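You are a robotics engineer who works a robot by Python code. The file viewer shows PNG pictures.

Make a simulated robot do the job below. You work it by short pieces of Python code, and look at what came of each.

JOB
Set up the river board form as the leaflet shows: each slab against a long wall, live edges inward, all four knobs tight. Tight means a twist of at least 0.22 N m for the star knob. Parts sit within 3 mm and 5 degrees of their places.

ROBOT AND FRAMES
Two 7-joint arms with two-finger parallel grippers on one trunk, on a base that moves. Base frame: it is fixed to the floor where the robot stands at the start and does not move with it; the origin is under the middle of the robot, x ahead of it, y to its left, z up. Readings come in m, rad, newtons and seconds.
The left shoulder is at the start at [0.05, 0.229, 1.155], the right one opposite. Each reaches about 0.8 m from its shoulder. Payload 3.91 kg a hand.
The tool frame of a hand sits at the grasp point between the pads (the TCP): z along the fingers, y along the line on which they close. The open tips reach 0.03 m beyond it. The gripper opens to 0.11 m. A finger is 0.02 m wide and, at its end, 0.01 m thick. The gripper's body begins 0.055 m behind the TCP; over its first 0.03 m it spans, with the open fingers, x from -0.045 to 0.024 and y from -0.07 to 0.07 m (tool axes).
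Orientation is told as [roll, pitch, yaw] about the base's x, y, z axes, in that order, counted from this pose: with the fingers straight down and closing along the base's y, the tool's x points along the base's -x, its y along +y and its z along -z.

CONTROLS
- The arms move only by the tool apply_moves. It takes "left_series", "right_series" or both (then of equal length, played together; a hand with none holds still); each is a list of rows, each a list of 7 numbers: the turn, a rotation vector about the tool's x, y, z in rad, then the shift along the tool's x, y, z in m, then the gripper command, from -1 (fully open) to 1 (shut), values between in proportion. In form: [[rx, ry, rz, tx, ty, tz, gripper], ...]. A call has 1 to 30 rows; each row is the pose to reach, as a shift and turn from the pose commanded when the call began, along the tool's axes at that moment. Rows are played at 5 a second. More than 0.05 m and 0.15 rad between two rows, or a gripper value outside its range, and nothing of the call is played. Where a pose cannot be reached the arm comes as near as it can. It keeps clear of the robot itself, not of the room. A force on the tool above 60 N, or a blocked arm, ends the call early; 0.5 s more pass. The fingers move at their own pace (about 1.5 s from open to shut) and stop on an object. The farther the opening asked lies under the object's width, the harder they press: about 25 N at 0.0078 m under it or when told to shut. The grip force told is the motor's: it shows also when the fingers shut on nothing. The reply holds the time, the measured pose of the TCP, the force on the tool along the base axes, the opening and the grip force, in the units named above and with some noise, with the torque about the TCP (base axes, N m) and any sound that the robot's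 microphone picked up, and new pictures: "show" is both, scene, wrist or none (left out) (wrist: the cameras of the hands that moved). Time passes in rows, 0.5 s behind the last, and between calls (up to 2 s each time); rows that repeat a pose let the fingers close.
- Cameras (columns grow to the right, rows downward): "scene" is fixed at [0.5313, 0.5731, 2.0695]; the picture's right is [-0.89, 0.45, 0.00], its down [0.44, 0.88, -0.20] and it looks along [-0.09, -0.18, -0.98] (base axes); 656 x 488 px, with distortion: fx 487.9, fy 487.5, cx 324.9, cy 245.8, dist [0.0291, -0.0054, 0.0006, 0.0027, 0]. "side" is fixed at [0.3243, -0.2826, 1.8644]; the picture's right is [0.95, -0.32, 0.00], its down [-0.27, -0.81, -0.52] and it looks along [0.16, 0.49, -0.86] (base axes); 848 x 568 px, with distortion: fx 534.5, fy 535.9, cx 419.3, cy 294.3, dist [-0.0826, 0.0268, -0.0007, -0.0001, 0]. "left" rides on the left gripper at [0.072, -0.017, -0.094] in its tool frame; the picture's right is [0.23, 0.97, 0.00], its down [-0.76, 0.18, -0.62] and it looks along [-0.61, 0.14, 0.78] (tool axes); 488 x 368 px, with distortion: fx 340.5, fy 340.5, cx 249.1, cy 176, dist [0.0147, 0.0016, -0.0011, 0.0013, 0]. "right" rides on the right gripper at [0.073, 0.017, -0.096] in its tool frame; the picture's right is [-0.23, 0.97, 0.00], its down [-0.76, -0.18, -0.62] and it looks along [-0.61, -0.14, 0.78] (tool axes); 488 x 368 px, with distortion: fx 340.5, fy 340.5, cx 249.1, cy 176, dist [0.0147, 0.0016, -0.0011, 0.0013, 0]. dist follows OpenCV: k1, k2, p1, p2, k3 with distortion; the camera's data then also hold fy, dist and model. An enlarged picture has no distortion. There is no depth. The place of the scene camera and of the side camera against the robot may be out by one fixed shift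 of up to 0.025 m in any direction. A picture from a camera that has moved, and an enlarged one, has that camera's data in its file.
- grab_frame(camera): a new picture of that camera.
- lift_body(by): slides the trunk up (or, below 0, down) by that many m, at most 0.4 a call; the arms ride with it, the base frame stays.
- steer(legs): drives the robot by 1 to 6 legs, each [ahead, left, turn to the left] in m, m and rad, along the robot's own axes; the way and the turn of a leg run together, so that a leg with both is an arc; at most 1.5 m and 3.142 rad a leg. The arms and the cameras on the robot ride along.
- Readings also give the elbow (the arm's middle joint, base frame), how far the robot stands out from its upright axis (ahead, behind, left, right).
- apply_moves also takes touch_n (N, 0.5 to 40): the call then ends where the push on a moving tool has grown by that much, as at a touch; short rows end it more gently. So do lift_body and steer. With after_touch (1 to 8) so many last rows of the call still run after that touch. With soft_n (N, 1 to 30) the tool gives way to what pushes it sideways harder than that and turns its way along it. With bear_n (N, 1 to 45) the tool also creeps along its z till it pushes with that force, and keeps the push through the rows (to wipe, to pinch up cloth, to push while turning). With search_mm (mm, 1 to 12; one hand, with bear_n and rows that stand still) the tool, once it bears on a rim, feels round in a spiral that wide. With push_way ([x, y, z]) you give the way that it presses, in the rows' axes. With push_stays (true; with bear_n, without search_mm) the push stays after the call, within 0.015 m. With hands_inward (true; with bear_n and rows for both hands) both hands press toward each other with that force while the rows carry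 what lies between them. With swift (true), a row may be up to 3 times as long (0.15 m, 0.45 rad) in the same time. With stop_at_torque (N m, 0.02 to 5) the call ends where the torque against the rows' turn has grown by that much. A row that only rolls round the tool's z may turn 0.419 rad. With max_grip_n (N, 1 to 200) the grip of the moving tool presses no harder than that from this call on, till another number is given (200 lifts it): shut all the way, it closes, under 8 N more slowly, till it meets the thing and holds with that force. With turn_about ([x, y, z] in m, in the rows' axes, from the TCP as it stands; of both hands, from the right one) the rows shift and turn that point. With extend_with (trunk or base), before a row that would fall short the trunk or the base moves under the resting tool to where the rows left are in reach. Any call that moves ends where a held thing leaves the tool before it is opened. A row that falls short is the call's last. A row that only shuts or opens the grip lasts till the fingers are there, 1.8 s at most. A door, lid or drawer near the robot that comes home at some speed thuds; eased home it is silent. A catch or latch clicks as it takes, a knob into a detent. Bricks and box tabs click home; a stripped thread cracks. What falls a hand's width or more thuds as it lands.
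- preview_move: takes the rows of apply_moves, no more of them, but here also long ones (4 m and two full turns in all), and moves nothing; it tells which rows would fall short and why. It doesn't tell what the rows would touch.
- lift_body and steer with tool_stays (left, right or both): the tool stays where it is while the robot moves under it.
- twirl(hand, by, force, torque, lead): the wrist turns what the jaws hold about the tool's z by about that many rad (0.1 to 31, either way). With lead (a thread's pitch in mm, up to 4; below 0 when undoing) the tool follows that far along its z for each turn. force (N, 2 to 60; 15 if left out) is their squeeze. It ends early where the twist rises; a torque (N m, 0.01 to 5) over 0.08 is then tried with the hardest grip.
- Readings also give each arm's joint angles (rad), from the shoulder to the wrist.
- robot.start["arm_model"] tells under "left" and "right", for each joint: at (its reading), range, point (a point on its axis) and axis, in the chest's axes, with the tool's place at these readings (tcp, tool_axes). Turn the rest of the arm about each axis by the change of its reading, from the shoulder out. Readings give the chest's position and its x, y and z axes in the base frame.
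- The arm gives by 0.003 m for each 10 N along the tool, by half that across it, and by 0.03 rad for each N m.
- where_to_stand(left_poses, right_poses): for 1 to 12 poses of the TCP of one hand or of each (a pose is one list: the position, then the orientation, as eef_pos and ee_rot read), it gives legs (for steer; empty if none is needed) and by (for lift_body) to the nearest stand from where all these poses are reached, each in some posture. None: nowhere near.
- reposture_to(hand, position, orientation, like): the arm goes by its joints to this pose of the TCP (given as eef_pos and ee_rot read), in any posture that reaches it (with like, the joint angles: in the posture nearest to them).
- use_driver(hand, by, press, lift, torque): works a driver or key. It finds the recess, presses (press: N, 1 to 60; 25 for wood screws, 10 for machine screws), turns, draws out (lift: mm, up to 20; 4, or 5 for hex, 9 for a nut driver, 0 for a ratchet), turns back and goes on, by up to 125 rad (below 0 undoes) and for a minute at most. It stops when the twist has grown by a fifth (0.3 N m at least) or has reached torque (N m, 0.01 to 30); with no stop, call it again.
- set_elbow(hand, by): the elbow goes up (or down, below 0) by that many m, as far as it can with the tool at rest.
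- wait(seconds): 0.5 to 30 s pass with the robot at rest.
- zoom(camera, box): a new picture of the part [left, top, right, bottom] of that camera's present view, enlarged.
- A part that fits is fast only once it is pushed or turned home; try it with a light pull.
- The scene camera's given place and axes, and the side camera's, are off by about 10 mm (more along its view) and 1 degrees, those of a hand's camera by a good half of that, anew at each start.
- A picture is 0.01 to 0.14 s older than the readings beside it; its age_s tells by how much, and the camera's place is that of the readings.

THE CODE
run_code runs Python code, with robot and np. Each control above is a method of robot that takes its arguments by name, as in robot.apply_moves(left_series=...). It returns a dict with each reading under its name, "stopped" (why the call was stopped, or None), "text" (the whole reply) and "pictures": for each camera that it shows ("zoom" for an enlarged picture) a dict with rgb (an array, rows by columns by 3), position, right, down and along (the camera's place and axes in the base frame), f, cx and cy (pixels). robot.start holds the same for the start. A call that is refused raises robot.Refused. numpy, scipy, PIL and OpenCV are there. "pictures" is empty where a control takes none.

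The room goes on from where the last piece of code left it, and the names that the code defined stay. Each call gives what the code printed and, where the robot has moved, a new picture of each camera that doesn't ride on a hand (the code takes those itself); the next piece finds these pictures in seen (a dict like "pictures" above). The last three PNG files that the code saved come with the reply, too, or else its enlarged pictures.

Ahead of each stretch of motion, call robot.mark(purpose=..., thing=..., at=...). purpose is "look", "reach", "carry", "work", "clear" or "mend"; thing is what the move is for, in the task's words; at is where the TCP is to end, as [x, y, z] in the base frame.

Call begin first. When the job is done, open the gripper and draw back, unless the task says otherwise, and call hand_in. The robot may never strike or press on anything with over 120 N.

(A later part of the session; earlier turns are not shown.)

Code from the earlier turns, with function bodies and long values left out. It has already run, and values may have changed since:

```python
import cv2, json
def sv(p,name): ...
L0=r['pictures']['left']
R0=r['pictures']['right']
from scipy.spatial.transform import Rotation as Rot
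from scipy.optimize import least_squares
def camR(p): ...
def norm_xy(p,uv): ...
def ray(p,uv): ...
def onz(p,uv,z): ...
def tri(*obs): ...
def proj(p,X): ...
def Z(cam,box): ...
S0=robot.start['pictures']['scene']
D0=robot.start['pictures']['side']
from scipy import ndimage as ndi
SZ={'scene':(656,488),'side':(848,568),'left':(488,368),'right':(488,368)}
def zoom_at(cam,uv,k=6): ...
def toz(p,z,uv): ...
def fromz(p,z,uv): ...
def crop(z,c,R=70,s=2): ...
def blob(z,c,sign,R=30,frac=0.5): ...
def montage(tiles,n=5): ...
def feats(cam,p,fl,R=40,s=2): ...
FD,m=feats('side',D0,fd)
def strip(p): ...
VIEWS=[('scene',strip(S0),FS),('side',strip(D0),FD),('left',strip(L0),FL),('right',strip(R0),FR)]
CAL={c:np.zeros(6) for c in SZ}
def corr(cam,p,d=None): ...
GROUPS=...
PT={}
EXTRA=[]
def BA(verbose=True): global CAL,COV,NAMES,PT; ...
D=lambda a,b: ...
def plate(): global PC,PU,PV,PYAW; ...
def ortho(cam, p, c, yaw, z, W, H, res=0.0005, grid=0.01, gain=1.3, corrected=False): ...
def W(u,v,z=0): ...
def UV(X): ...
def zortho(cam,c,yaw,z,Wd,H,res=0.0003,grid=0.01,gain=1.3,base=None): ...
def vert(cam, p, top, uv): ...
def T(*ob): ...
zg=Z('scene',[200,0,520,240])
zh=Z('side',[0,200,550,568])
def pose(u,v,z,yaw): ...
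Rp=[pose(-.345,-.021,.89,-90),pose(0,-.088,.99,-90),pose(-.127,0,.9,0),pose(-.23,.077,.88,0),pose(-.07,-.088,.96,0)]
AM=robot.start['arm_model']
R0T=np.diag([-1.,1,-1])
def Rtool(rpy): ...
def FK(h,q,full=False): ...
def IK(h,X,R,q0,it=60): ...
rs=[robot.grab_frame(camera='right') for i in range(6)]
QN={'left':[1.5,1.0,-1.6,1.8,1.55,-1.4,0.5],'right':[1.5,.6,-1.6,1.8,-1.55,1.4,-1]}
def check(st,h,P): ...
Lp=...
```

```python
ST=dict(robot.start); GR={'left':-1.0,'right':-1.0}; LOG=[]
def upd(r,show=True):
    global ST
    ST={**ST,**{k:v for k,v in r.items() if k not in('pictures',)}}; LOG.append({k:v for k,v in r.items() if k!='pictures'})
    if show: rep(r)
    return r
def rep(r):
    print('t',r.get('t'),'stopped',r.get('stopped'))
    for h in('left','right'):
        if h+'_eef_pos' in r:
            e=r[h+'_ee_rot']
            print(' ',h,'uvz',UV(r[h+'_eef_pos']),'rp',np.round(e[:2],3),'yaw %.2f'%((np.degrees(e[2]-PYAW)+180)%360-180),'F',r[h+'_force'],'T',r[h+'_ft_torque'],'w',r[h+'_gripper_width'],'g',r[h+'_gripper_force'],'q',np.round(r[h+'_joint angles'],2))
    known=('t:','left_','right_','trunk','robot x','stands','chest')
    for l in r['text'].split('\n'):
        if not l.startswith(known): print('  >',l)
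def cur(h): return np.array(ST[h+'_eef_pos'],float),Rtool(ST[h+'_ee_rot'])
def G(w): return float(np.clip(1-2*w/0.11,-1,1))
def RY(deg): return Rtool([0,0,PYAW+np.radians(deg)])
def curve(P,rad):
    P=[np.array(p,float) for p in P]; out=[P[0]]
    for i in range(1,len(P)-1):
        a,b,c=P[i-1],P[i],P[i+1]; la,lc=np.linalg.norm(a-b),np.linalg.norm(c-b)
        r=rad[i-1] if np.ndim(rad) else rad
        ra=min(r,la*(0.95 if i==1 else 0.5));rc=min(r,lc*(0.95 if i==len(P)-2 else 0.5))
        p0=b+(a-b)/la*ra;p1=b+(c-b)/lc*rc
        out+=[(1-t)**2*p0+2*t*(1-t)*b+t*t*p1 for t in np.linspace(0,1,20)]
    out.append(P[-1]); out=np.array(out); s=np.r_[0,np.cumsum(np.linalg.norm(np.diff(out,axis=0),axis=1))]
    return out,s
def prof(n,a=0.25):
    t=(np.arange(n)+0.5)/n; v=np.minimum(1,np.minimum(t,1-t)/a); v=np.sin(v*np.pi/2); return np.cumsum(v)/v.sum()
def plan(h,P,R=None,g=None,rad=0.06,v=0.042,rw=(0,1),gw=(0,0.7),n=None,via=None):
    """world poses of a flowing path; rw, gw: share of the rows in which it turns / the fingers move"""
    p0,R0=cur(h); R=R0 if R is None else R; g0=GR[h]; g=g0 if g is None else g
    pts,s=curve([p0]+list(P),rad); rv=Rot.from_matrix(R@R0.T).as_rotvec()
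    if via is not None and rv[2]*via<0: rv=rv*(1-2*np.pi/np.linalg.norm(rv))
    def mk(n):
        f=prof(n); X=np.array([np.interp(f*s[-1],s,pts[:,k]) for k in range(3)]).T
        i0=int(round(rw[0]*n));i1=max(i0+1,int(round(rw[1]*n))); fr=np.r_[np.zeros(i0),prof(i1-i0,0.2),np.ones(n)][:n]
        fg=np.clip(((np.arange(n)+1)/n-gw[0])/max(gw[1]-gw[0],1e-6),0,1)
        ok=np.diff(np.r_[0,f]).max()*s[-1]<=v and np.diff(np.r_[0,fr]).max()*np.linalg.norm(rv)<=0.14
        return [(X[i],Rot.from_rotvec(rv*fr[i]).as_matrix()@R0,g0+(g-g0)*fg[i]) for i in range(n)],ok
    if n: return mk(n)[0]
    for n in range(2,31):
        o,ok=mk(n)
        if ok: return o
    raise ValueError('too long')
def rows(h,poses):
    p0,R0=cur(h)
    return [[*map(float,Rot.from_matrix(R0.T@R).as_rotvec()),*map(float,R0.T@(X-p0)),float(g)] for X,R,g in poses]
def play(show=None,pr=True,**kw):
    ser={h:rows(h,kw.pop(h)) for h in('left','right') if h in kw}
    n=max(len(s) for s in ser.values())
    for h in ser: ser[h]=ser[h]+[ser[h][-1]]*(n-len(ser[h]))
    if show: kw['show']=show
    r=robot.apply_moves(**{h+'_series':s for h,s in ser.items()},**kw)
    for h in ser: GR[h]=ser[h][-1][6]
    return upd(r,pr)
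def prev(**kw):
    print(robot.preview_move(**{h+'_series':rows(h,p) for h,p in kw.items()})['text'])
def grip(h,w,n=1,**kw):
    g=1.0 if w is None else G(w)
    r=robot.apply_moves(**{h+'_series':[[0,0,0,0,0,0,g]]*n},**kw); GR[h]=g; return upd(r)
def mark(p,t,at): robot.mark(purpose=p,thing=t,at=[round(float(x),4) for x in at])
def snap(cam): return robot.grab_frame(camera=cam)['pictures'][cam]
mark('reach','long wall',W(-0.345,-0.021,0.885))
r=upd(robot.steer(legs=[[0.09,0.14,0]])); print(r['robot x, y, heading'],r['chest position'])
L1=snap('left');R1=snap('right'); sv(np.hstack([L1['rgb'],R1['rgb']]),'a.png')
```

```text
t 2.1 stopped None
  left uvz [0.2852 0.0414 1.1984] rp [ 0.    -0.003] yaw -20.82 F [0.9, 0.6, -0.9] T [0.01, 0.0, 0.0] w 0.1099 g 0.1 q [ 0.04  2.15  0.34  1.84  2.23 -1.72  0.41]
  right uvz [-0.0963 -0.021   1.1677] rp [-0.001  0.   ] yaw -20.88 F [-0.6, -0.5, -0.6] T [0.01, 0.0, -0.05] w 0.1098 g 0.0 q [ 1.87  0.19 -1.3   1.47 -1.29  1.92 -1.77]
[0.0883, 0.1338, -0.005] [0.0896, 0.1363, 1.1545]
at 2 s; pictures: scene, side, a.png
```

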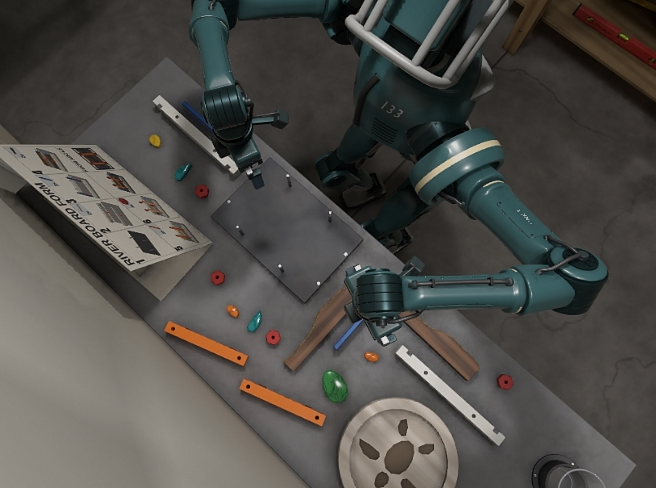

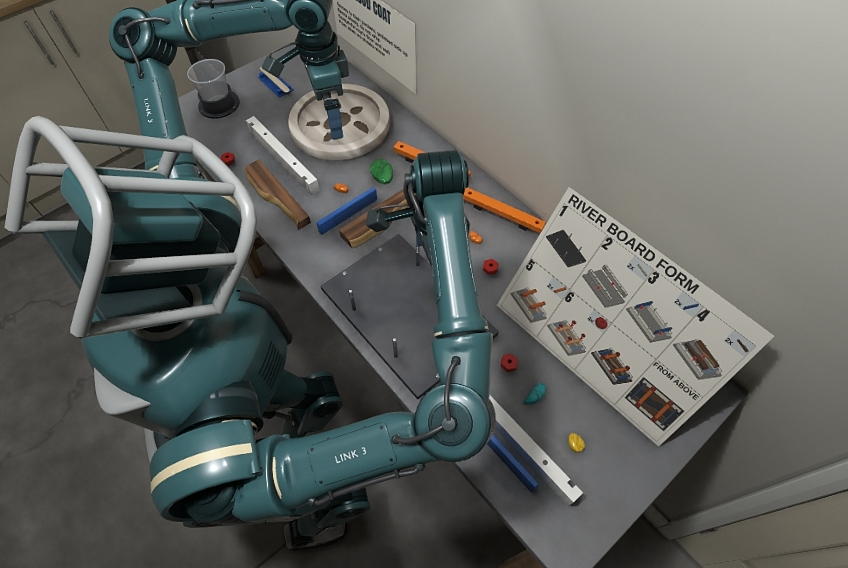

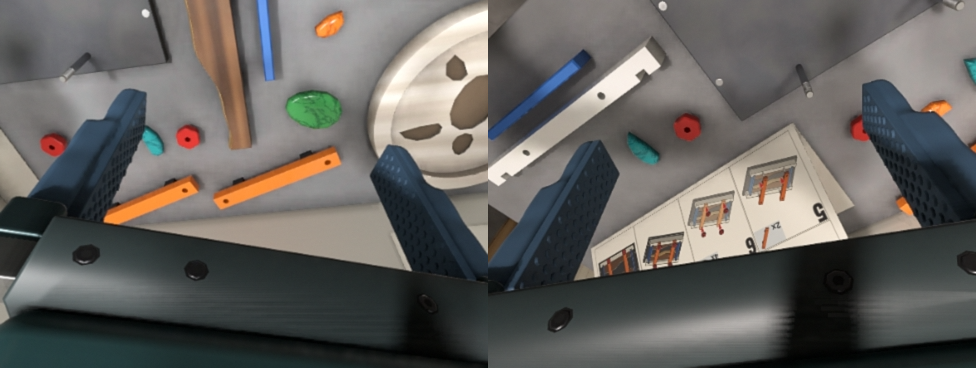

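```python
RAD={'k':0.0042,'b':0.0048,'s':0.0029,'w':0.0048,'o':0.0048}
def zc_(cam,base,zp):
    q=corr(cam,base); M=camR(q)@camR(base).T; zq=dict(zp); zq['position']=q['position']; zq['right'],zq['down'],zq['along']=(M@camR(zp)).T; return zq
def patch(cam,base,X,half,res):
    q=corr(cam,base); uv=proj(q,[X+np.array([a*half,b*half,0]) for a in(-1,1) for b in(-1,1)]); c=uv.mean(0); Wd,H=SZ[cam]
    k=min(6,Wd/(np.ptp(uv[:,0])+6),H/(np.ptp(uv[:,1])+6)); zq=zc_(cam,base,zoom_at(cam,c,max(k,1.01)))
    return ortho(cam,zq,X,PYAW,X[2],2*half+1e-9,2*half+1e-9,res,0,1.0,True)
def circle(cam,base,X,r,search=0.004):
    X=np.array(X,float);res=0.0001; half=round((search+1.6*r)/res)*res; im=patch(cam,base,X,half,res); n=im.shape[0]
    f=ndi.gaussian_filter(np.sqrt(im.astype(float)+5),(1.5,1.5,0)); gy,gx=np.gradient(f,axis=(0,1))
    th=np.linspace(0,2*np.pi,48,endpoint=False); cs,sn=np.cos(th),np.sin(th); m=int(search/res); best=(-1,)
    gr=[np.minimum(np.linalg.norm(gx*c+gy*s,axis=2),0.6) for c,s in zip(cs,sn)]
    for rr in r/res*np.array([.85,.92,1,1.08,1.15]):
        acc=0
        for g,c,s in zip(gr,cs,sn):
            i=n//2+int(round(rr*s));j=n//2+int(round(rr*c)); acc=acc+np.sqrt(g[i-m:i+m+1,j-m:j+m+1])
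        k=np.unravel_index(acc.argmax(),acc.shape)
        if acc.max()>best[0]: best=(acc.max(),n//2+k[1]-m,n//2+k[0]-m,rr)
    _,cx,cy,rr=best
    for it in range(2):
        t=np.linspace(0.85*rr,1.15*rr,31); E=[]
        for g,c,s in zip(gr,cs,sn):
            G_=np.linalg.norm([ndi.map_coordinates(gx[...,k],[cy+t*s,cx+t*c],order=1)*c+ndi.map_coordinates(gy[...,k],[cy+t*s,cx+t*c],order=1)*s for k in range(3)],axis=0)
            w=np.maximum(G_-0.7*G_.max(),0); tt=(w*t).sum()/(w.sum()+1e-12); E.append([cx+tt*c,cy+tt*s])
        E=np.array(E); s_=least_squares(lambda x:np.hypot(E[:,0]-x[0],E[:,1]-x[1])-x[2],[cx,cy,rr],loss='cauchy',f_scale=2.0); cx,cy,rr=s_.x
    Y=X-(cx-n/2)*res*PU-(cy-n/2)*res*PV
    t=np.clip(im*1.3,0,255).astype(np.uint8); cv2.circle(t,(int(cx*8),int(cy*8)),int(rr*8),(0,255,0),1,shift=3)
    return Y,rr*res,cv2.resize(t,(160,160),interpolation=cv2.INTER_AREA),float(np.median(np.abs(s_.fun)))*res
def look(cam,pts,base=None,search=0.004):
    base=base or snap(cam); f={};tiles=[];out={}
    if not isinstance(pts,dict): pts={k:PT[k] for k in pts}
    for k,X in pts.items():
        uv=proj(corr(cam,base),X)[0]
        if not(4<uv[0]<SZ[cam][0]-4 and 4<uv[1]<SZ[cam][1]-4): print(k,'out of view'); continue
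        Y,r,t,e=circle(cam,base,X,RAD[k[0]],search); cv2.putText(t,cam[:2]+' '+k,(2,12),0,0.45,(255,255,0),1); tiles.append(t)
        f[k]=proj(corr(cam,base),Y)[0]; out[k]=Y; print(cam,k,'uv mm',np.round(UV(Y)[:2]*1000,1),'d',np.round((UV(Y)-UV(X))[:2]*1000,1),'r %.1f e %.2f'%(r*1000,e*1000))
    return (cam,strip(base),f),tiles,out
vL1,t1,_=look('left',['b_fl','s_fl','kB','kC','o1b','o2a','o2b'],L1)
vR1,t2,_=look('right',['b_nr','b_fr','s_fr','s_fl','kA','w1a','w1b'],R1)
sv(montage(t1+t2,7),'a.png')
```

```text
left b_fl uv mm [159.5  48.7] d [ 1.1 -1.7] r 4.3 e 0.03
left s_fl uv mm [72.2 86.2] d [ 1.6 -2.2] r 3.0 e 0.02
left kB uv mm [-35.6 207.5] d [ 2.2 -2.6] r 4.3 e 0.14
left kC uv mm [167.7 220.4] d [ 1.  -2.4] r 4.3 e 0.14
left o1b uv mm [142.  309.4] d [ 1.2 -2.7] r 4.8 e 0.03
left o2a uv mm [203.8 341.3] d [ 0.9 -2.6] r 4.8 e 0.02
left o2b uv mm [370.  283.4] d [ 0.5 -2.2] r 4.8 e 0.01
right b_nr uv mm [-159.2  -52.4] d [-0.9 -1.7] r 4.3 e 0.03
right b_fr uv mm [-159.3   48.8] d [-1.  -1.5] r 4.4 e 0.03
right s_fr uv mm [-71.4  86.6] d [-0.8 -1.7] r 3.0 e 0.02
right s_fl uv mm [70.4 86.7] d [-0.2 -1.7] r 3.0 e 0.01
right kA uv mm [-230.7   75.8] d [-1.  -1.6] r 4.4 e 0.14
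right w1a uv mm [-416.9  -22.7] d [-1.1 -1.6] r 4.7 e 0.02
right w1b uv mm [-275.4  -22.8] d [-0.9 -1.8] r 4.7 e 0.01
at 2 s; pictures: a.png
```

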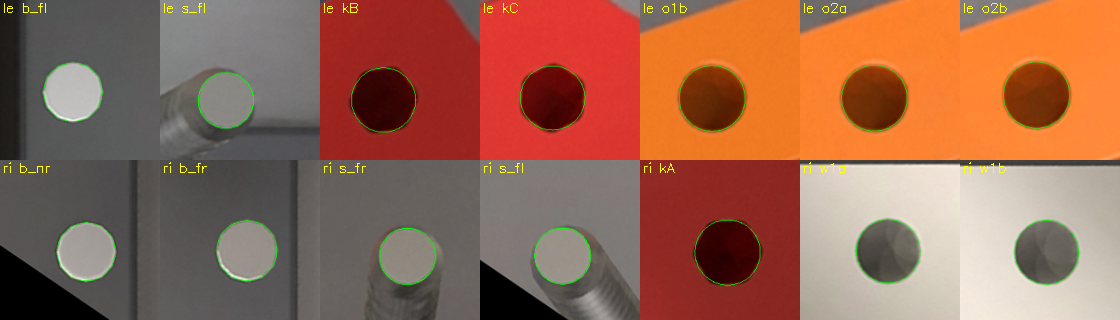

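```python
RAD['b']=0.0044
VIEWS+=[vL1,vR1]
v,t,_=look('side',['s_nr','s_nl','w2a','w2b','b_nl','b_fl'],snap('side'),0.003); sv(montage(t,6),'b.png')
FD.update(v[2])
BA(); plate()
w1=(PT['w1a']+PT['w1b'])/2
mark('reach','long wall',[w1[0],w1[1],0.895])
P=plan('right',[[w1[0],w1[1],1.06],[w1[0],w1[1],0.975]],RY(-90),G(0.044),rad=0.12,rw=(0,0.9))
prev(right=P)
r=play(right=P); R2=snap('right'); sv(R2,'a.png')
```

```text
side s_nr uv mm [-70.3 -88.2] d [0.3 0.1] r 3.0 e 0.02
side s_nl uv mm [ 71.  -88.1] d [0.4 0.3] r 3.1 e 0.02
side w2a uv mm [488.6  38.6] d [0.1 0. ] r 4.6 e 0.02
side w2b uv mm [629.7  38.2] d [-0.1  0. ] r 4.6 e 0.02
side b_nl uv mm [158.7 -50.3] d [0.2 0.2] r 4.3 e 0.05
side b_fl uv mm [158.6  50.7] d [0.2 0.2] r 4.4 e 0.04
0 scene rms px 0.02 {}
1 side rms px 0.03 {}
2 left rms px 0.06 {}
3 right rms px 0.03 {}
4 left rms px 0.04 {}
5 right rms px 0.04 {}
cost 9.694906523601059 shift [ 0.0049 -0.01   -0.0026]
scene [-0.0083 -0.0067 -0.0011  0.0171 -0.0061 -0.0022] sd [0.0043 0.0045 0.005  0.0021 0.0024 0.0031]
side [ 0.0111  0.0111  0.0015 -0.0054  0.0062  0.0104] sd [0.0039 0.004  0.0051 0.0019 0.002  0.0027]
left [-0.0039 -0.0002 -0.0072  0.0002  0.0034 -0.0031] sd [0.0037 0.003  0.0037 0.0027 0.0028 0.0028]
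right [ 0.0078 -0.0018  0.0038  0.0038  0.0042  0.004 ] sd [0.0039 0.003  0.0036 0.0035 0.003  0.003 ]
b_fl [0.4803 0.4021 0.87  ] [0.0034 0.0038 0.0039]
b_fr [0.5927 0.108  0.8701] [0.0035 0.0039 0.0039]
b_nl [0.3866 0.3662 0.87  ] [0.0033 0.0038 0.0039]
b_nr [0.4991 0.0722 0.87  ] [0.0034 0.0039 0.0039]
kA [0.6431 0.0515 0.876 ] [0.0036 0.004  0.0039]
kB [0.6981 0.2767 0.8759] [0.0037 0.0039 0.0039]
kC [0.6371 0.4709 0.8759] [0.0036 0.0039 0.0039]
kD [0.1918 0.8069 0.8759] [0.0039 0.0044 0.0039]
o1a [0.8427 0.3451 0.8846] [0.004  0.0041 0.0039]
o1b [0.7291 0.4787 0.8846] [0.0038 0.004  0.0039]
o2a [0.7366 0.5476 0.8846] [0.0038 0.0041 0.0039]
o2b [0.6232 0.6814 0.8846] [0.0037 0.0042 0.0039]
s_fl [0.5465 0.334  0.944 ] [0.0034 0.0038 0.0037]
s_fr [0.5967 0.2029 0.944 ] [0.0035 0.0038 0.0037]
s_nl [0.3827 0.2714 0.944 ] [0.0033 0.0037 0.0037]
s_nr [0.4329 0.1403 0.944 ] [0.0033 0.0038 0.0037]
w1a [ 0.6179 -0.156   0.8938] [0.0037 0.0043 0.0038]
w1b [ 0.5677 -0.025   0.8938] [0.0035 0.004  0.0038]
w2a [0.3518 0.704  0.8938] [0.0036 0.0042 0.0038]
w2b [0.3012 0.8348 0.8938] [0.0038 0.0045 0.0038]
every row is in reach
t 4.8 stopped None
  left uvz [0.2845 0.0438 1.1985] rp [ 0.    -0.003] yaw -20.93 F [0.3, -0.1, 0.6] T [0.04, 0.01, -0.03] w 0.1099 g 0.1 q [ 0.04  2.15  0.34  1.83  2.24 -1.73  0.41]
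  right uvz [-0.3451 -0.0225  0.9761] rp [0.003 0.005] yaw -90.03 F [0.1, -0.3, -0.5] T [0.0, 0.03, 0.0] w 0.044 g 0.1 q [ 1.74  0.78 -1.77  1.6  -1.45  1.48 -1.13]
  > right joints allow a turn about the tool's z of: [4.189, -1.745]
at 5 s; pictures: scene, side, b.png, a.png
```

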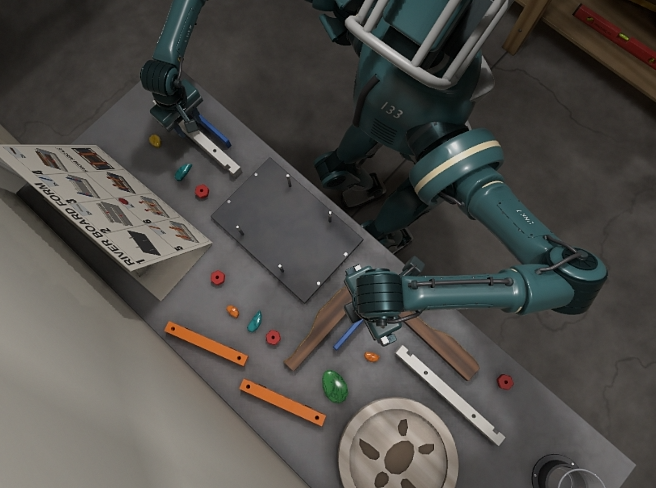

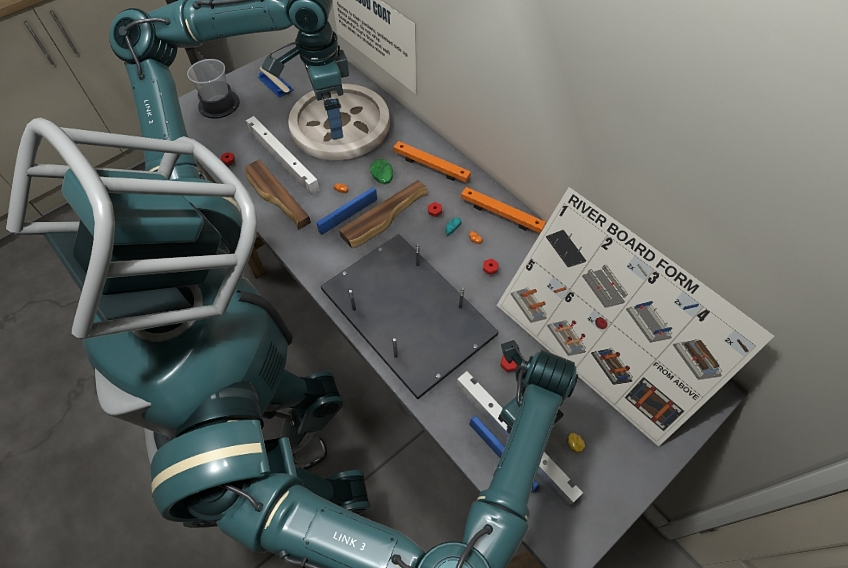

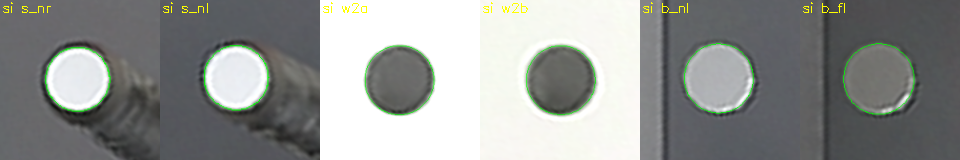

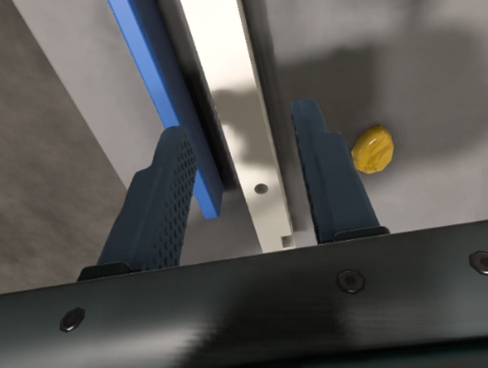

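```python
v,t,_=look('right',['w1a'],R2,0.008); VIEWS.append(v)
BA(False); plate(); print(CAL, UV(PT['w1a']),UV(PT['w1b']),PC, np.sqrt(np.diag(COV))[-3:])
def tool2w(h,p): X,R=cur(h); return X+np.array(p)@R.T
def fingers(h,box):
    base=snap(h); zq=zc_(h,base,Z(h,box)); im=np.clip(zq['rgb']*1.8,0,255).astype(np.uint8); w=ST[h+'_gripper_width']/2
    for s in(-1,1):
        c=[[x,s*(w+y),z] for z in(0.03,0.0) for x,y in((0.01,0),(0.01,0.01),(-0.01,0.01),(-0.01,0))]
        uv=proj(zq,tool2w(h,c))
        for a,b in[(0,1),(1,2),(2,3),(3,0),(0,4),(1,5),(3,7)]: cv2.line(im,tuple(int(x*8) for x in uv[a]),tuple(int(x*8) for x in uv[b]),(0,255,0),1,cv2.LINE_AA,3)
    return im
sv(cv2.resize(fingers('right',[120,70,380,266]),None,fx=2,fy=2,interpolation=cv2.INTER_CUBIC),'a.png'); sv(t[0],'b.png')
sv(cv2.resize(fingers('left',[40,60,460,300]),None,fx=2,fy=2,interpolation=cv2.INTER_CUBIC),'c.png')
```

```text
right w1a uv mm [-419.   -22.5] d [-5.9 -1.8] r 4.7 e 0.02
{'scene': array([-0.0069, -0.0111, -0.0011,  0.0173, -0.0059, -0.0012]), 'side': array([ 0.0083,  0.0143, -0.0016, -0.0056,  0.0066,  0.0113]), 'left': array([-0.0061, -0.0027, -0.0104,  0.0005,  0.0026, -0.0024]), 'right': array([ 0.004 , -0.0036,  0.0014,  0.0038,  0.0031,  0.0046])} [-0.4131 -0.0207  0.8946] [-0.2728 -0.0208  0.8946] [0.4861 0.2338 0.9448] [0.003  0.0036 0.0038]
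at 5 s; pictures: a.png, b.png, c.png
```

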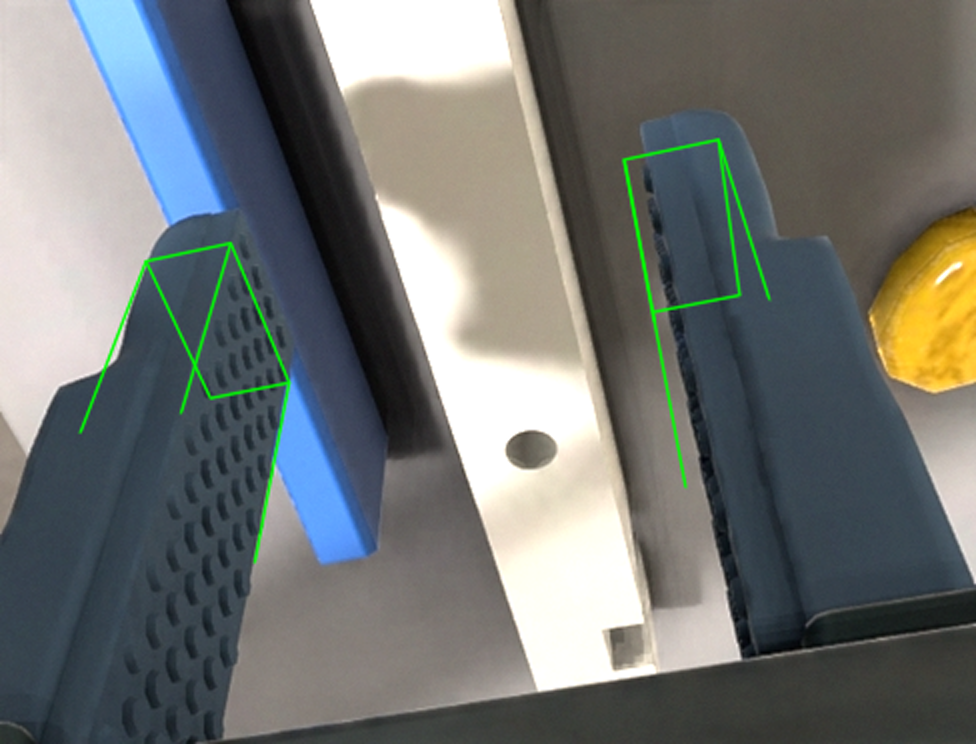

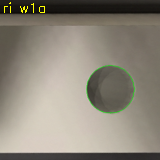

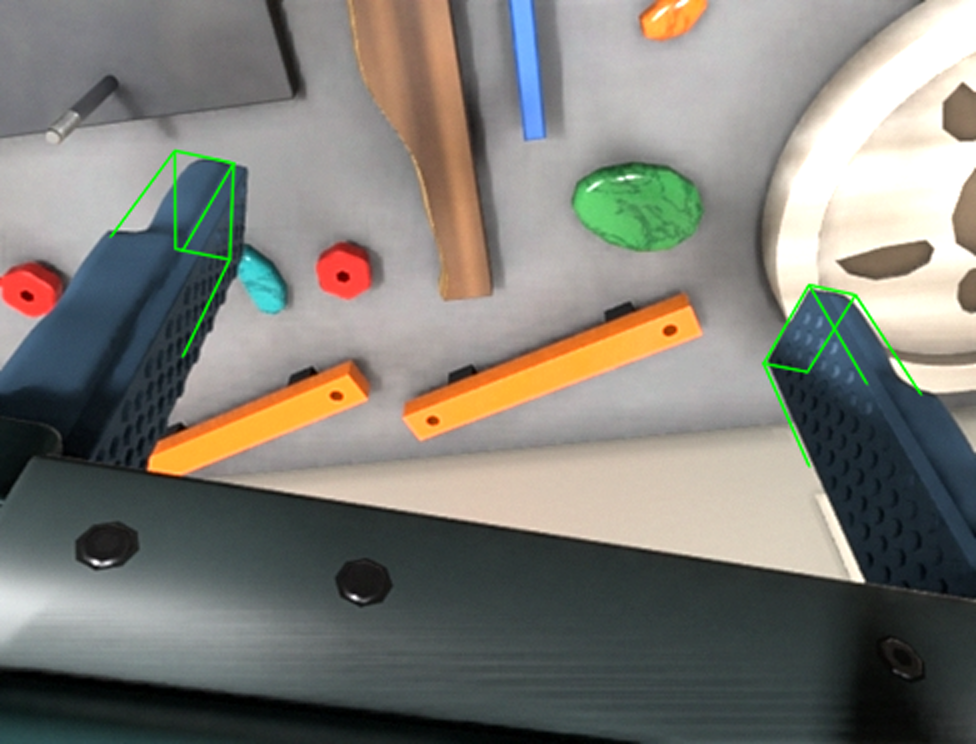

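```python
def tile(z,g=2.0):
    im=np.clip(z['rgb']*g,0,255).astype(np.uint8).copy()
    for x in range(0,im.shape[1],50): cv2.line(im,(x,0),(x,6),(255,255,0),1)
    for y in range(0,im.shape[0],50): cv2.line(im,(0,y),(6,y),(255,255,0),1)
    return im
fz=[zoom_at('right',(165,150),6),zoom_at('right',(315,120),6),zoom_at('left',(115,108),6),zoom_at('left',(405,168),6)]
sv(montage([tile(z) for z in fz],2),'a.png'); print(fz[0]['rgb'].shape)
FB={'right':snap('right'),'left':snap('left')}
def up(p,c,k=6):
    M=np.array([[k,0,244-k*c[0]],[0,k,186-k*c[1]]],float); return np.clip(cv2.warpAffine(p['rgb'],M,(488,372),flags=cv2.INTER_CUBIC)*2.0,0,255).astype(np.uint8)
sv(np.hstack([up(R1,(95,160)),up(R1,(400,100))]),'b.png')
```

```text
(372, 488, 3)
at 5 s; pictures: a.png, b.png
```

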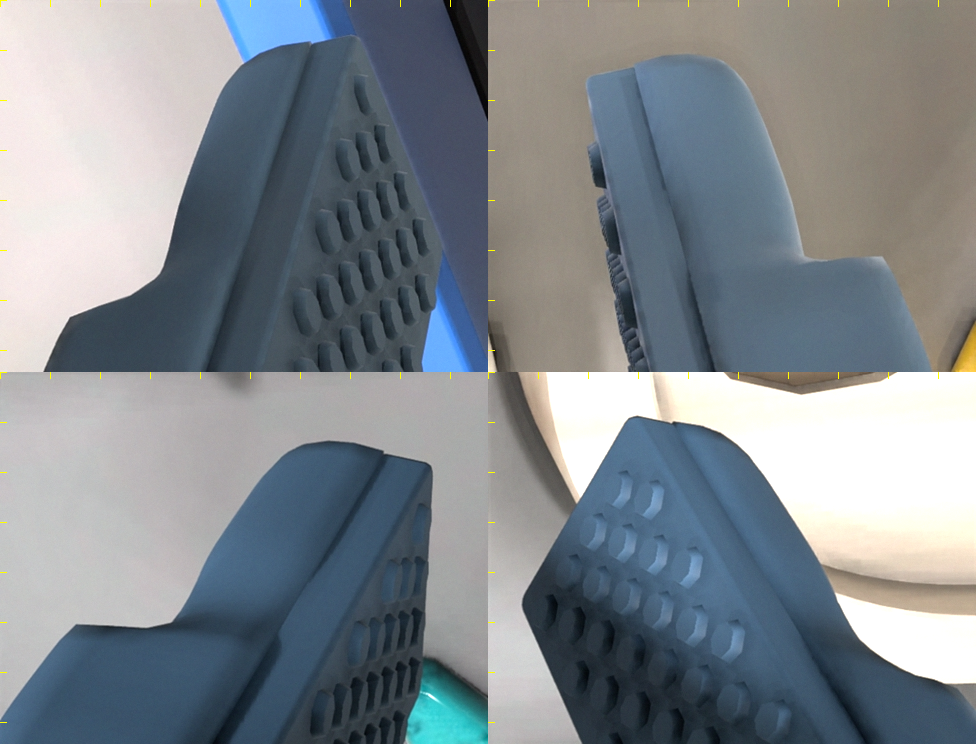

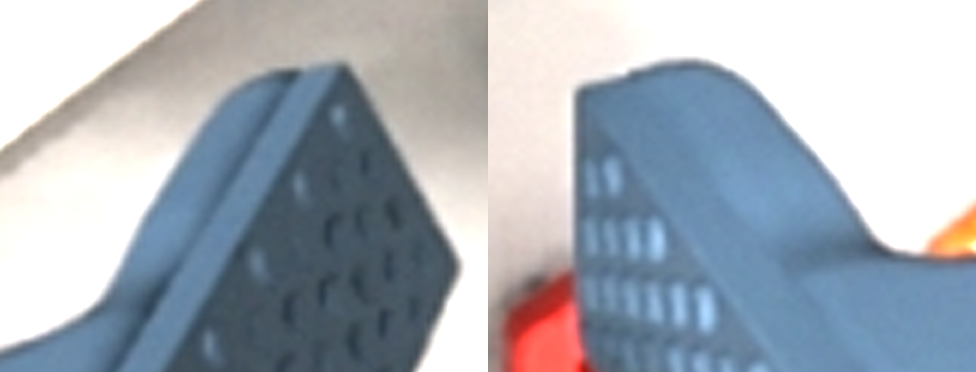

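```python
def camtool(h,p,rd):
    X=np.array(rd[h+'_eef_pos']);R=Rtool(rd[h+'_ee_rot']); return R.T@(np.array(p['position'])-X),R.T@camR(p)
CT={}
for h,ps in(('left',[(L0,robot.start),(L1,LOG[0]),(FB['left'],ST)]),('right',[(R0,robot.start),(R1,LOG[0]),(R2,ST)])):
    a=[camtool(h,p,rd) for p,rd in ps]; CT[h]=(np.mean([x[0] for x in a],0),Rot.from_matrix([x[1] for x in a]).mean().as_matrix()); print(h,[x[0] for x in a])
PADS=[('right',0.044,1,-1,norm_xy(fz[0],(357,35))[0]),('right',0.044,-1,-1,norm_xy(fz[0],(443,251))[0]),('right',0.044,1,1,norm_xy(fz[1],(98,76))[0]),
('left',0.1099,1,-1,norm_xy(fz[2],(432,92))[0]),('left',0.1099,1,1,norm_xy(fz[3],(144,44))[0]),('left',0.1099,-1,1,norm_xy(fz[3],(33,230))[0]),
('right',0.1098,1,-1,norm_xy(R1,(111.67,139.33))[0]),('right',0.1098,-1,-1,norm_xy(R1,(131.17,173.5))[0]),('right',0.1098,1,1,norm_xy(R1,(374,84))[0])]
def padres(P,cal):
    a,b,c=P['zpad']; r=[(a-0.01)/0.001,(b-0.0003)/0.001,(c-0.03)/0.0007]
    for h,w,sx,sy,xy in PADS:
        t,R=CT[h];d=cal[h];Cc=(np.array([sx*a,sy*(w/2+b),c])-t-R@d[:3])@(R@Rot.from_rotvec(d[3:]).as_matrix()); r+=list((Cc[:2]/Cc[2]-xy)*340.5/0.6)
    return np.array(r)
PT['zpad']=np.array([0.01,0.0003,0.03]); EXTRA.append(padres)
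import inspect
_ns=sorted({k for _,_,f in VIEWS for k in f})
def BA(verbose=True):
    global PT,CAL,COV,NAMES,SD
    names=sorted({k for _,_,f in VIEWS for k in f}|{'zpad'}); cams=list(SZ); NAMES=names
    X0=[]
    for n in names:
        if n in PT: X0.append(PT[n]); continue
        ob=[(corr(c,p),f[n]) for c,p,f in VIEWS if n in f]
        X0.append(tri(*ob)[0] if len(ob)>1 else onz(*ob[0],0.88))
    nh=[i for i,v in enumerate(VIEWS) if v[0] in('left','right')]
    x0=np.r_[np.concatenate([CAL[c] for c in cams]),np.zeros(3),np.zeros(6*len(nh)),np.ravel(X0)]
    pre=[(c,np.array(p['position']),camR(p),[names.index(k) for k in f],norm_xy(p,list(f.values())),p['f']) for c,p,f in VIEWS]
    o=27+6*len(nh); RS={'scene':camR(S0),'side':camR(D0)}
    def res(x,rep=False):
        cal={c:x[6*i:6*i+6] for i,c in enumerate(cams)}; sh=x[24:27]; X=x[o:].reshape(-1,3); P=dict(zip(names,X)); r=[]
        for i,(c,pos,R,idx,xy,f) in enumerate(pre):
            d=cal[c].copy()
            if i in nh:
                j=27+6*nh.index(i); dd=x[j:j+6]; tc=-CT[c][1].T@CT[c][0]   # reading noise: a shift, and a turn about the TCP
                d=d+np.r_[dd[:3]-np.cross(dd[3:],tc),dd[3:]]; r+=[dd[:3]/0.0004,dd[3:]/0.0012]
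            C=(X[idx]-pos-R@d[:3])@(R@Rot.from_rotvec(d[3:]).as_matrix())
            e=(C[:,:2]/C[:,2:]-xy)*f
            if rep: print(i,c,'rms px %.2f'%np.sqrt((e**2).mean()),{names[k]:np.round(v,1).tolist() for k,v in zip(idx,e) if np.abs(v).max()>0.5},np.round(dd*1000,1) if i in nh else '')
            r.append(e.ravel()/(0.08 if i not in nh else 0.15))
        for c in ('scene','side'):
            r+=[(cal[c][:3]-RS[c].T@sh)/np.array([.007,.007,.014]),cal[c][3:]/0.012]
        r.append(sh/0.012)
        for c in ('left','right'): r+=[cal[c][:3]/0.005,cal[c][3:]/0.007]
        for g in GROUPS:
            z=np.array([P[k][2] for k in g if k in P])
            if len(z)>1: r.append((z-z.mean())/0.0002)
        for a in ('s','b'):
            r.append((P[a+'_nr']+P[a+'_fl']-P[a+'_nl']-P[a+'_fr'])[:2]/0.0002)
            r.append([(np.linalg.norm(P[a+'_nr']-P[a+'_fl'])-np.linalg.norm(P[a+'_nl']-P[a+'_fr']))/0.0002])
        r.append((sum(P['s_'+k]-P['b_'+k] for k in('nr','nl','fr','fl'))/4)[:2]/0.0002)
        for e in EXTRA: r.append(np.atleast_1d(e(P,cal)))
        return np.concatenate(r)
    s=least_squares(res,x0,x_scale=0.01,loss='soft_l1',f_scale=2.0)
    x=s.x; CAL={c:x[6*i:6*i+6].copy() for i,c in enumerate(cams)}; PT=dict(zip(names,x[o:].reshape(-1,3).copy()))
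    COV=np.linalg.pinv(s.jac.T@s.jac); sd=np.sqrt(np.diag(COV)); SD=dict(zip(names,sd[o:].reshape(-1,3))); plate()
    if verbose:
        res(x,True); print('cost',s.cost,'shift',x[24:27])
        for i,c in enumerate(cams): print(c,CAL[c],'sd',sd[6*i:6*i+6])
    print('PC',PC,'yaw %.3f'%np.degrees(PYAW),'sd',SD['s_nr'],'stud',UV(PT['s_fl']),'pad',PT['zpad'])
BA(); print(padres(PT,CAL)); print(UV(PT['w1a']),UV(PT['w1b']),UV(cur('right')[0]))
```

```text
left [array([ 0.0713, -0.017 , -0.0956]), array([ 0.0705, -0.0177, -0.0943]), array([ 0.0706, -0.0178, -0.0943])]
right [array([ 0.0735,  0.0184, -0.0968]), array([ 0.0732,  0.0171, -0.0967]), array([ 0.0747,  0.0177, -0.0954])]
0 scene rms px 0.02 {} 
1 side rms px 0.02 {} 
2 left rms px 0.05 {} [ 0.  -0.1  0.3  0.3  0.9  0.7]
3 right rms px 0.05 {} [-0.1 -0.  -0.3  0.  -0.3  0.5]
4 left rms px 0.02 {} [-0.2  0.2 -0.2 -0.4 -0.9 -0.8]
5 right rms px 0.04 {} [ 0.1 -0.5 -0.   0.4 -0.1 -0. ]
6 right rms px 0.03 {} [ 0.5  0.1 -0.  -0.1  0.4 -0. ]
cost 20.47582918152646 shift [ 0.0014 -0.0144 -0.0005]
scene [-0.0066 -0.0143 -0.0023  0.0178 -0.0055 -0.0045] sd [0.0018 0.0016 0.0016 0.0012 0.0015 0.0012]
side [ 0.0093  0.0143 -0.0039 -0.0054  0.0046  0.0086] sd [0.001  0.0014 0.0014 0.0011 0.001  0.001 ]
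left [-0.0085 -0.0025 -0.0149  0.0009  0.005  -0.0049] sd [0.0003 0.0005 0.0009 0.0017 0.0014 0.0013]
right [ 0.0022  0.0003 -0.0012  0.0085  0.0047  0.0007] sd [0.0003 0.0005 0.0009 0.0019 0.0017 0.0013]
PC [0.4843 0.2318 0.949 ] yaw 21.059 sd [0.0004 0.0004 0.0012] stud [0.07   0.0875 0.9489] pad [0.0097 0.0009 0.0301]
[-0.3035  0.6     0.1691 -0.7463 -0.0546 -0.764  -0.275  -0.174   0.4101 -0.1979  0.0056  0.2005 -0.4999  0.301   0.3367  0.9905  0.4756  0.6797  0.4274
 -0.5228 -0.2501]
[-0.4121 -0.0207  0.8989] [-0.2721 -0.0207  0.8989] [-0.342  -0.0163  0.9761]
at 5 s; pictures: none, as the robot has not moved
```

```python
for p,rd in [(L0,robot.start),(L1,LOG[0]),(FB['left'],ST)]:
    print(p['position'],p['along'],p['right'],rd['left_eef_pos'],rd['left_ee_rot'],rd['chest position'],rd['left_joint angles'])
for p,rd in [(R0,robot.start),(R1,LOG[0]),(R2,ST),(FB['right'],ST)]:
    print(p['position'],p['along'],p['right'],rd['right_eef_pos'],rd['right_ee_rot'],rd['chest position'])
for k in PT: print(k,UV(PT[k]))
```

```text
[0.2679 0.3649 1.2939] [ 0.6077  0.1415 -0.7815] [-0.2283  0.9736 -0.0014] [0.3395, 0.382, 1.1985] [0.0, -0.003, 0.002] [0.0008, -0.0, 1.1545] [0.035, 2.15, 0.335, 1.838, 2.234, -1.723, 0.412]
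[0.358  0.5007 1.2925] [ 0.6076  0.1423 -0.7814] [-0.2274  0.9738  0.0006] [0.4288, 0.5184, 1.1984] [0.0, -0.003, 0.0] [0.0896, 0.1363, 1.1545] [0.035, 2.15, 0.335, 1.838, 2.234, -1.723, 0.414]
[0.3581 0.5007 1.2926] [ 0.6076  0.1424 -0.7813] [-0.2273  0.9739  0.0008] [0.429, 0.5185, 1.1985] [0.0, -0.003, 0.0] [0.0897, 0.1365, 1.1525] [0.035, 2.154, 0.337, 1.833, 2.238, -1.726, 0.41]
[0.3437 0.0212 1.2641] [ 0.6068 -0.1415 -0.7822] [0.2278 0.9738 0.0006] [0.4172, 0.0028, 1.1673] [-0.001, 0.0, 0.001] [0.0008, -0.0, 1.1545]
[0.4329 0.1569 1.2644] [ 0.6075 -0.1426 -0.7813] [0.2295 0.9733 0.0008] [0.5061, 0.1396, 1.1677] [-0.001, 0.0, -0.001] [0.0896, 0.1363, 1.1545]
[ 0.5818 -0.0176  1.0719] [ 0.0833 -0.614  -0.7849] [0.991  0.1338 0.0005] [0.592, -0.0932, 0.9761] [0.003, 0.005, -1.206] [0.0897, 0.1365, 1.1525]
[ 0.5818 -0.0176  1.0719] [ 0.0833 -0.614  -0.7849] [0.991  0.1338 0.0005] [0.592, -0.0932, 0.9761] [0.003, 0.005, -1.206] [0.0897, 0.1365, 1.1525]
b_fl [0.1571 0.0499 0.8752]
b_fr [-0.157   0.0499  0.8752]
b_nl [ 0.1571 -0.0502  0.8752]
b_nr [-0.1571 -0.0502  0.8752]
kA [-0.2277  0.0767  0.881 ]
kB [-0.0374  0.2083  0.881 ]
kC [0.1654 0.2206 0.881 ]
kD [ 0.6375 -0.0746  0.881 ]
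o1a [-0.0251  0.3674  0.8896]
o1b [0.1398 0.3092 0.8896]
o2a [0.2015 0.3407 0.8896]
o2b [0.3665 0.2828 0.8896]
s_fl [0.07   0.0875 0.9489]
s_fr [-0.07    0.0875  0.9491]
s_nl [ 0.07   -0.0875  0.949 ]
s_nr [-0.07   -0.0875  0.949 ]
w1a [-0.4121 -0.0207  0.8989]
w1b [-0.2721 -0.0207  0.8989]
w2a [0.4844 0.0379 0.8989]
w2b [0.6244 0.0374 0.8989]
zpad [-0.045  -0.5259  0.0301]
at 5 s; pictures: none, as the robot has not moved
```

```python
w1=(PT['w1a']+PT['w1b'])/2
mark('reach','long wall',[w1[0],w1[1],0.904])
P=plan('right',[[w1[0],w1[1],0.945],[w1[0],w1[1],0.904]],RY(-90),G(0.036),rad=0.02,v=0.02,rw=(0,0.5),gw=(0,0.4))
r=play(right=P)
R3=snap('right'); v3,t,o=look('right',['w1a'],R3)
r=grip('right',None)
R4=snap('right'); sv(np.hstack([R3['rgb'],R4['rgb']]),'a.png')
v,t2,o=look('scene',['w1a','w1b']); v,t3,o=look('side',['w1a','w1b']); sv(montage(t+t2+t3,5),'b.png')
```

```text
t 6.2 stopped None
  left uvz [0.2873 0.0514 1.1985] rp [ 0.    -0.003] yaw -21.06 F [-0.6, 0.8, 0.4] T [0.0, 0.02, -0.01] w 0.1099 g 0.1 q [ 0.04  2.15  0.34  1.83  2.24 -1.73  0.41]
  right uvz [-0.34   -0.0199  0.9036] rp [-0.004 -0.002] yaw -90.22 F [-0.2, -0.7, -0.2] T [0.0, -0.02, 0.01] w 0.0362 g 0.1 q [ 1.63  0.76 -1.84  1.6  -1.53  1.34 -1.11]
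  > right joints allow a turn about the tool's z of: [4.014, -1.745]
right w1a uv mm [-415.2  -16.9] d [-3.1  3.8] r 4.5 e 0.17
t 7.0 stopped None
  left uvz [0.2873 0.0514 1.1985] rp [ 0.    -0.003] yaw -21.06 F [0.0, 0.0, -0.4] T [-0.02, -0.01, 0.03] w 0.1099 g 0.0 q [ 0.04  2.15  0.34  1.83  2.24 -1.73  0.41]
  right uvz [-0.3403 -0.02    0.9035] rp [-0.003 -0.002] yaw -89.81 F [0.7, 0.9, -0.2] T [0.05, -0.04, -0.01] w 0.0247 g 24.8 q [ 1.63  0.76 -1.84  1.6  -1.54  1.34 -1.12]
  > right joints allow a turn about the tool's z of: [4.014, -1.745]
scene w1a uv mm [-408.6  -17. ] d [3.5 3.7] r 4.0 e 0.27
scene w1b uv mm [-272.   -19.3] d [0.1 1.4] r 4.6 e 0.02
side w1a uv mm [-412.1  -18.9] d [-0.   1.8] r 4.7 e 0.03
side w1b uv mm [-272.1  -19.4] d [0.1 1.4] r 4.6 e 0.02
at 7 s; pictures: scene, side, a.png, b.png
```

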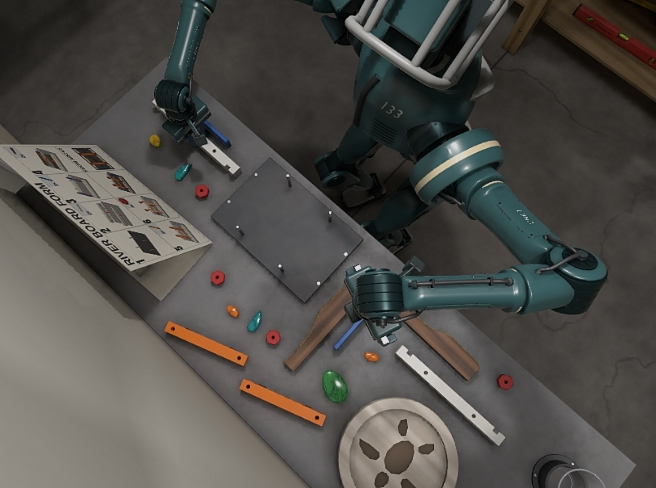

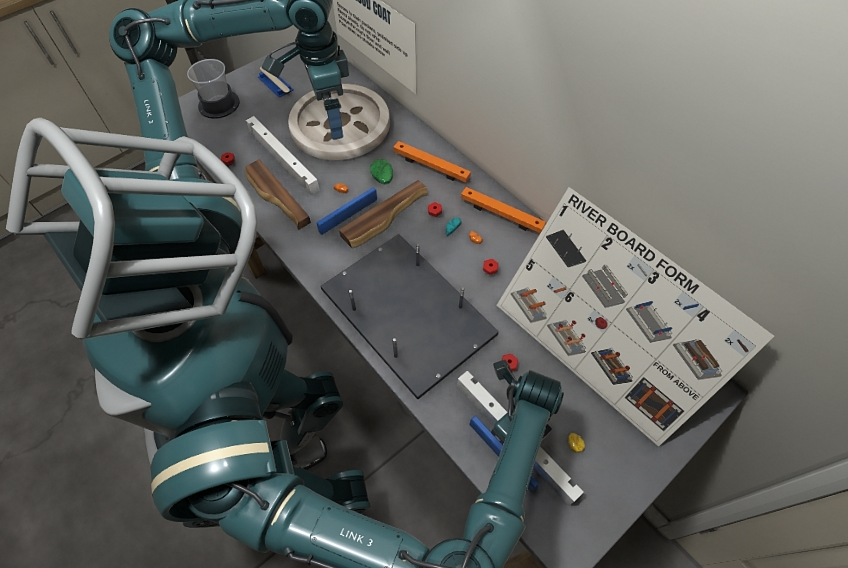

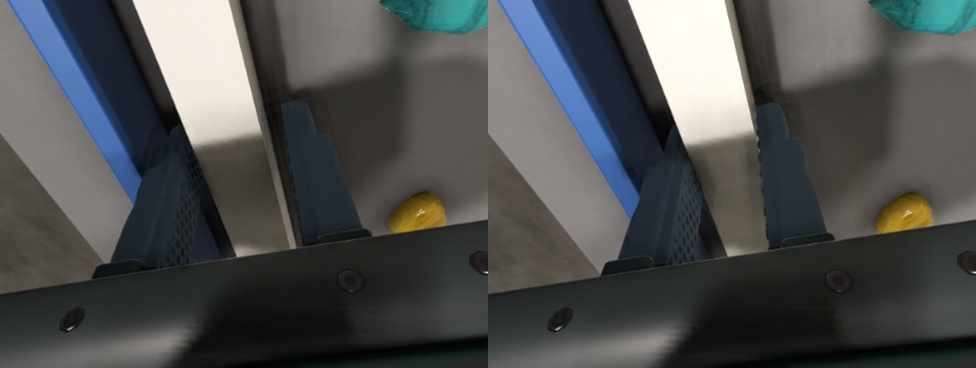

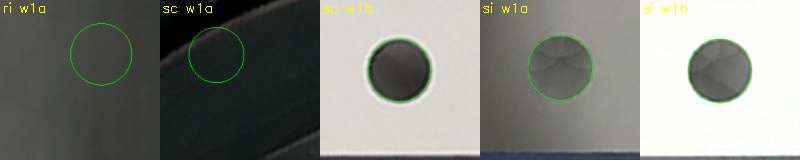

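```python
X,R=cur('right')
HOLD={'w1a':R.T@(W(-0.4121,-0.0189,0.8989)-X),'w1b':R.T@(W(-0.2720,-0.0194,0.8989)-X)}; print(HOLD)
def fit_pose(h,hold,targets,z):
    # level tool pose that puts two held points over two targets
    a,b=[hold[k] for k in hold]; A,B=targets
    R=R0T; d=R@(b-a); yaw=np.arctan2(*(B-A)[1::-1])-np.arctan2(d[1],d[0]); R=Rtool([0,0,yaw]); X=(A+B)/2-R@(a+b)/2; X[2]=z; return X,R
Xt,Rt=fit_pose('right',HOLD,(PT['s_nr'],PT['s_nl']),1.001); print(UV(Xt))
mark('carry','long wall',[Xt[0],Xt[1],0.919])
P=plan('right',[X+[0,0,0.125],Xt+[0,0,0.028],Xt],Rt,rad=[0.06,0.025],v=0.04)
prev(right=P); r=play(right=P)
def held(h,hold): X,R=cur(h); return {k:X+R@v for k,v in hold.items()}
H=held('right',HOLD)
vs,t2,o=look('scene',H); vd,t3,o=look('side',H); sv(montage(t2+t3,5),'b.png'); sv(snap('right'),'a.png')
```

```text
{'w1a': array([-0.0718,  0.0009,  0.0047]), 'w1b': array([0.0683, 0.0008, 0.0045])}
[ 0.0018 -0.0884  1.001 ]
every row is in reach
t 10.4 stopped None
  left uvz [0.2873 0.0515 1.1986] rp [ 0.    -0.003] yaw -21.06 F [0.2, -0.8, 0.8] T [-0.01, 0.03, 0.0] w 0.1099 g 0.1 q [ 0.04  2.15  0.34  1.84  2.23 -1.72  0.41]
  right uvz [ 0.0012 -0.0884  0.9986] rp [-0.002 -0.001] yaw -90.16 F [-0.5, -0.3, -2.5] T [0.01, 0.0, 0.03] w 0.0247 g 24.9 q [ 1.83  0.06 -1.69  1.86 -1.34  1.41 -0.17]
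  > right joints allow a turn about the tool's z of: [4.014, -2.793]
scene w1a uv mm [-69.9 -87.5] d [0.7 0.2] r 4.5 e 0.05
scene w1b uv mm [ 70.8 -86.4] d [1.3 1. ] r 4.2 e 0.12
side w1a uv mm [-68.8 -86.9] d [1.8 0.9] r 4.6 e 0.02
side w1b uv mm [ 72.9 -84.1] d [3.4 3.4] r 5.6 e 0.32
at 10 s; pictures: scene, side, b.png, a.png
```

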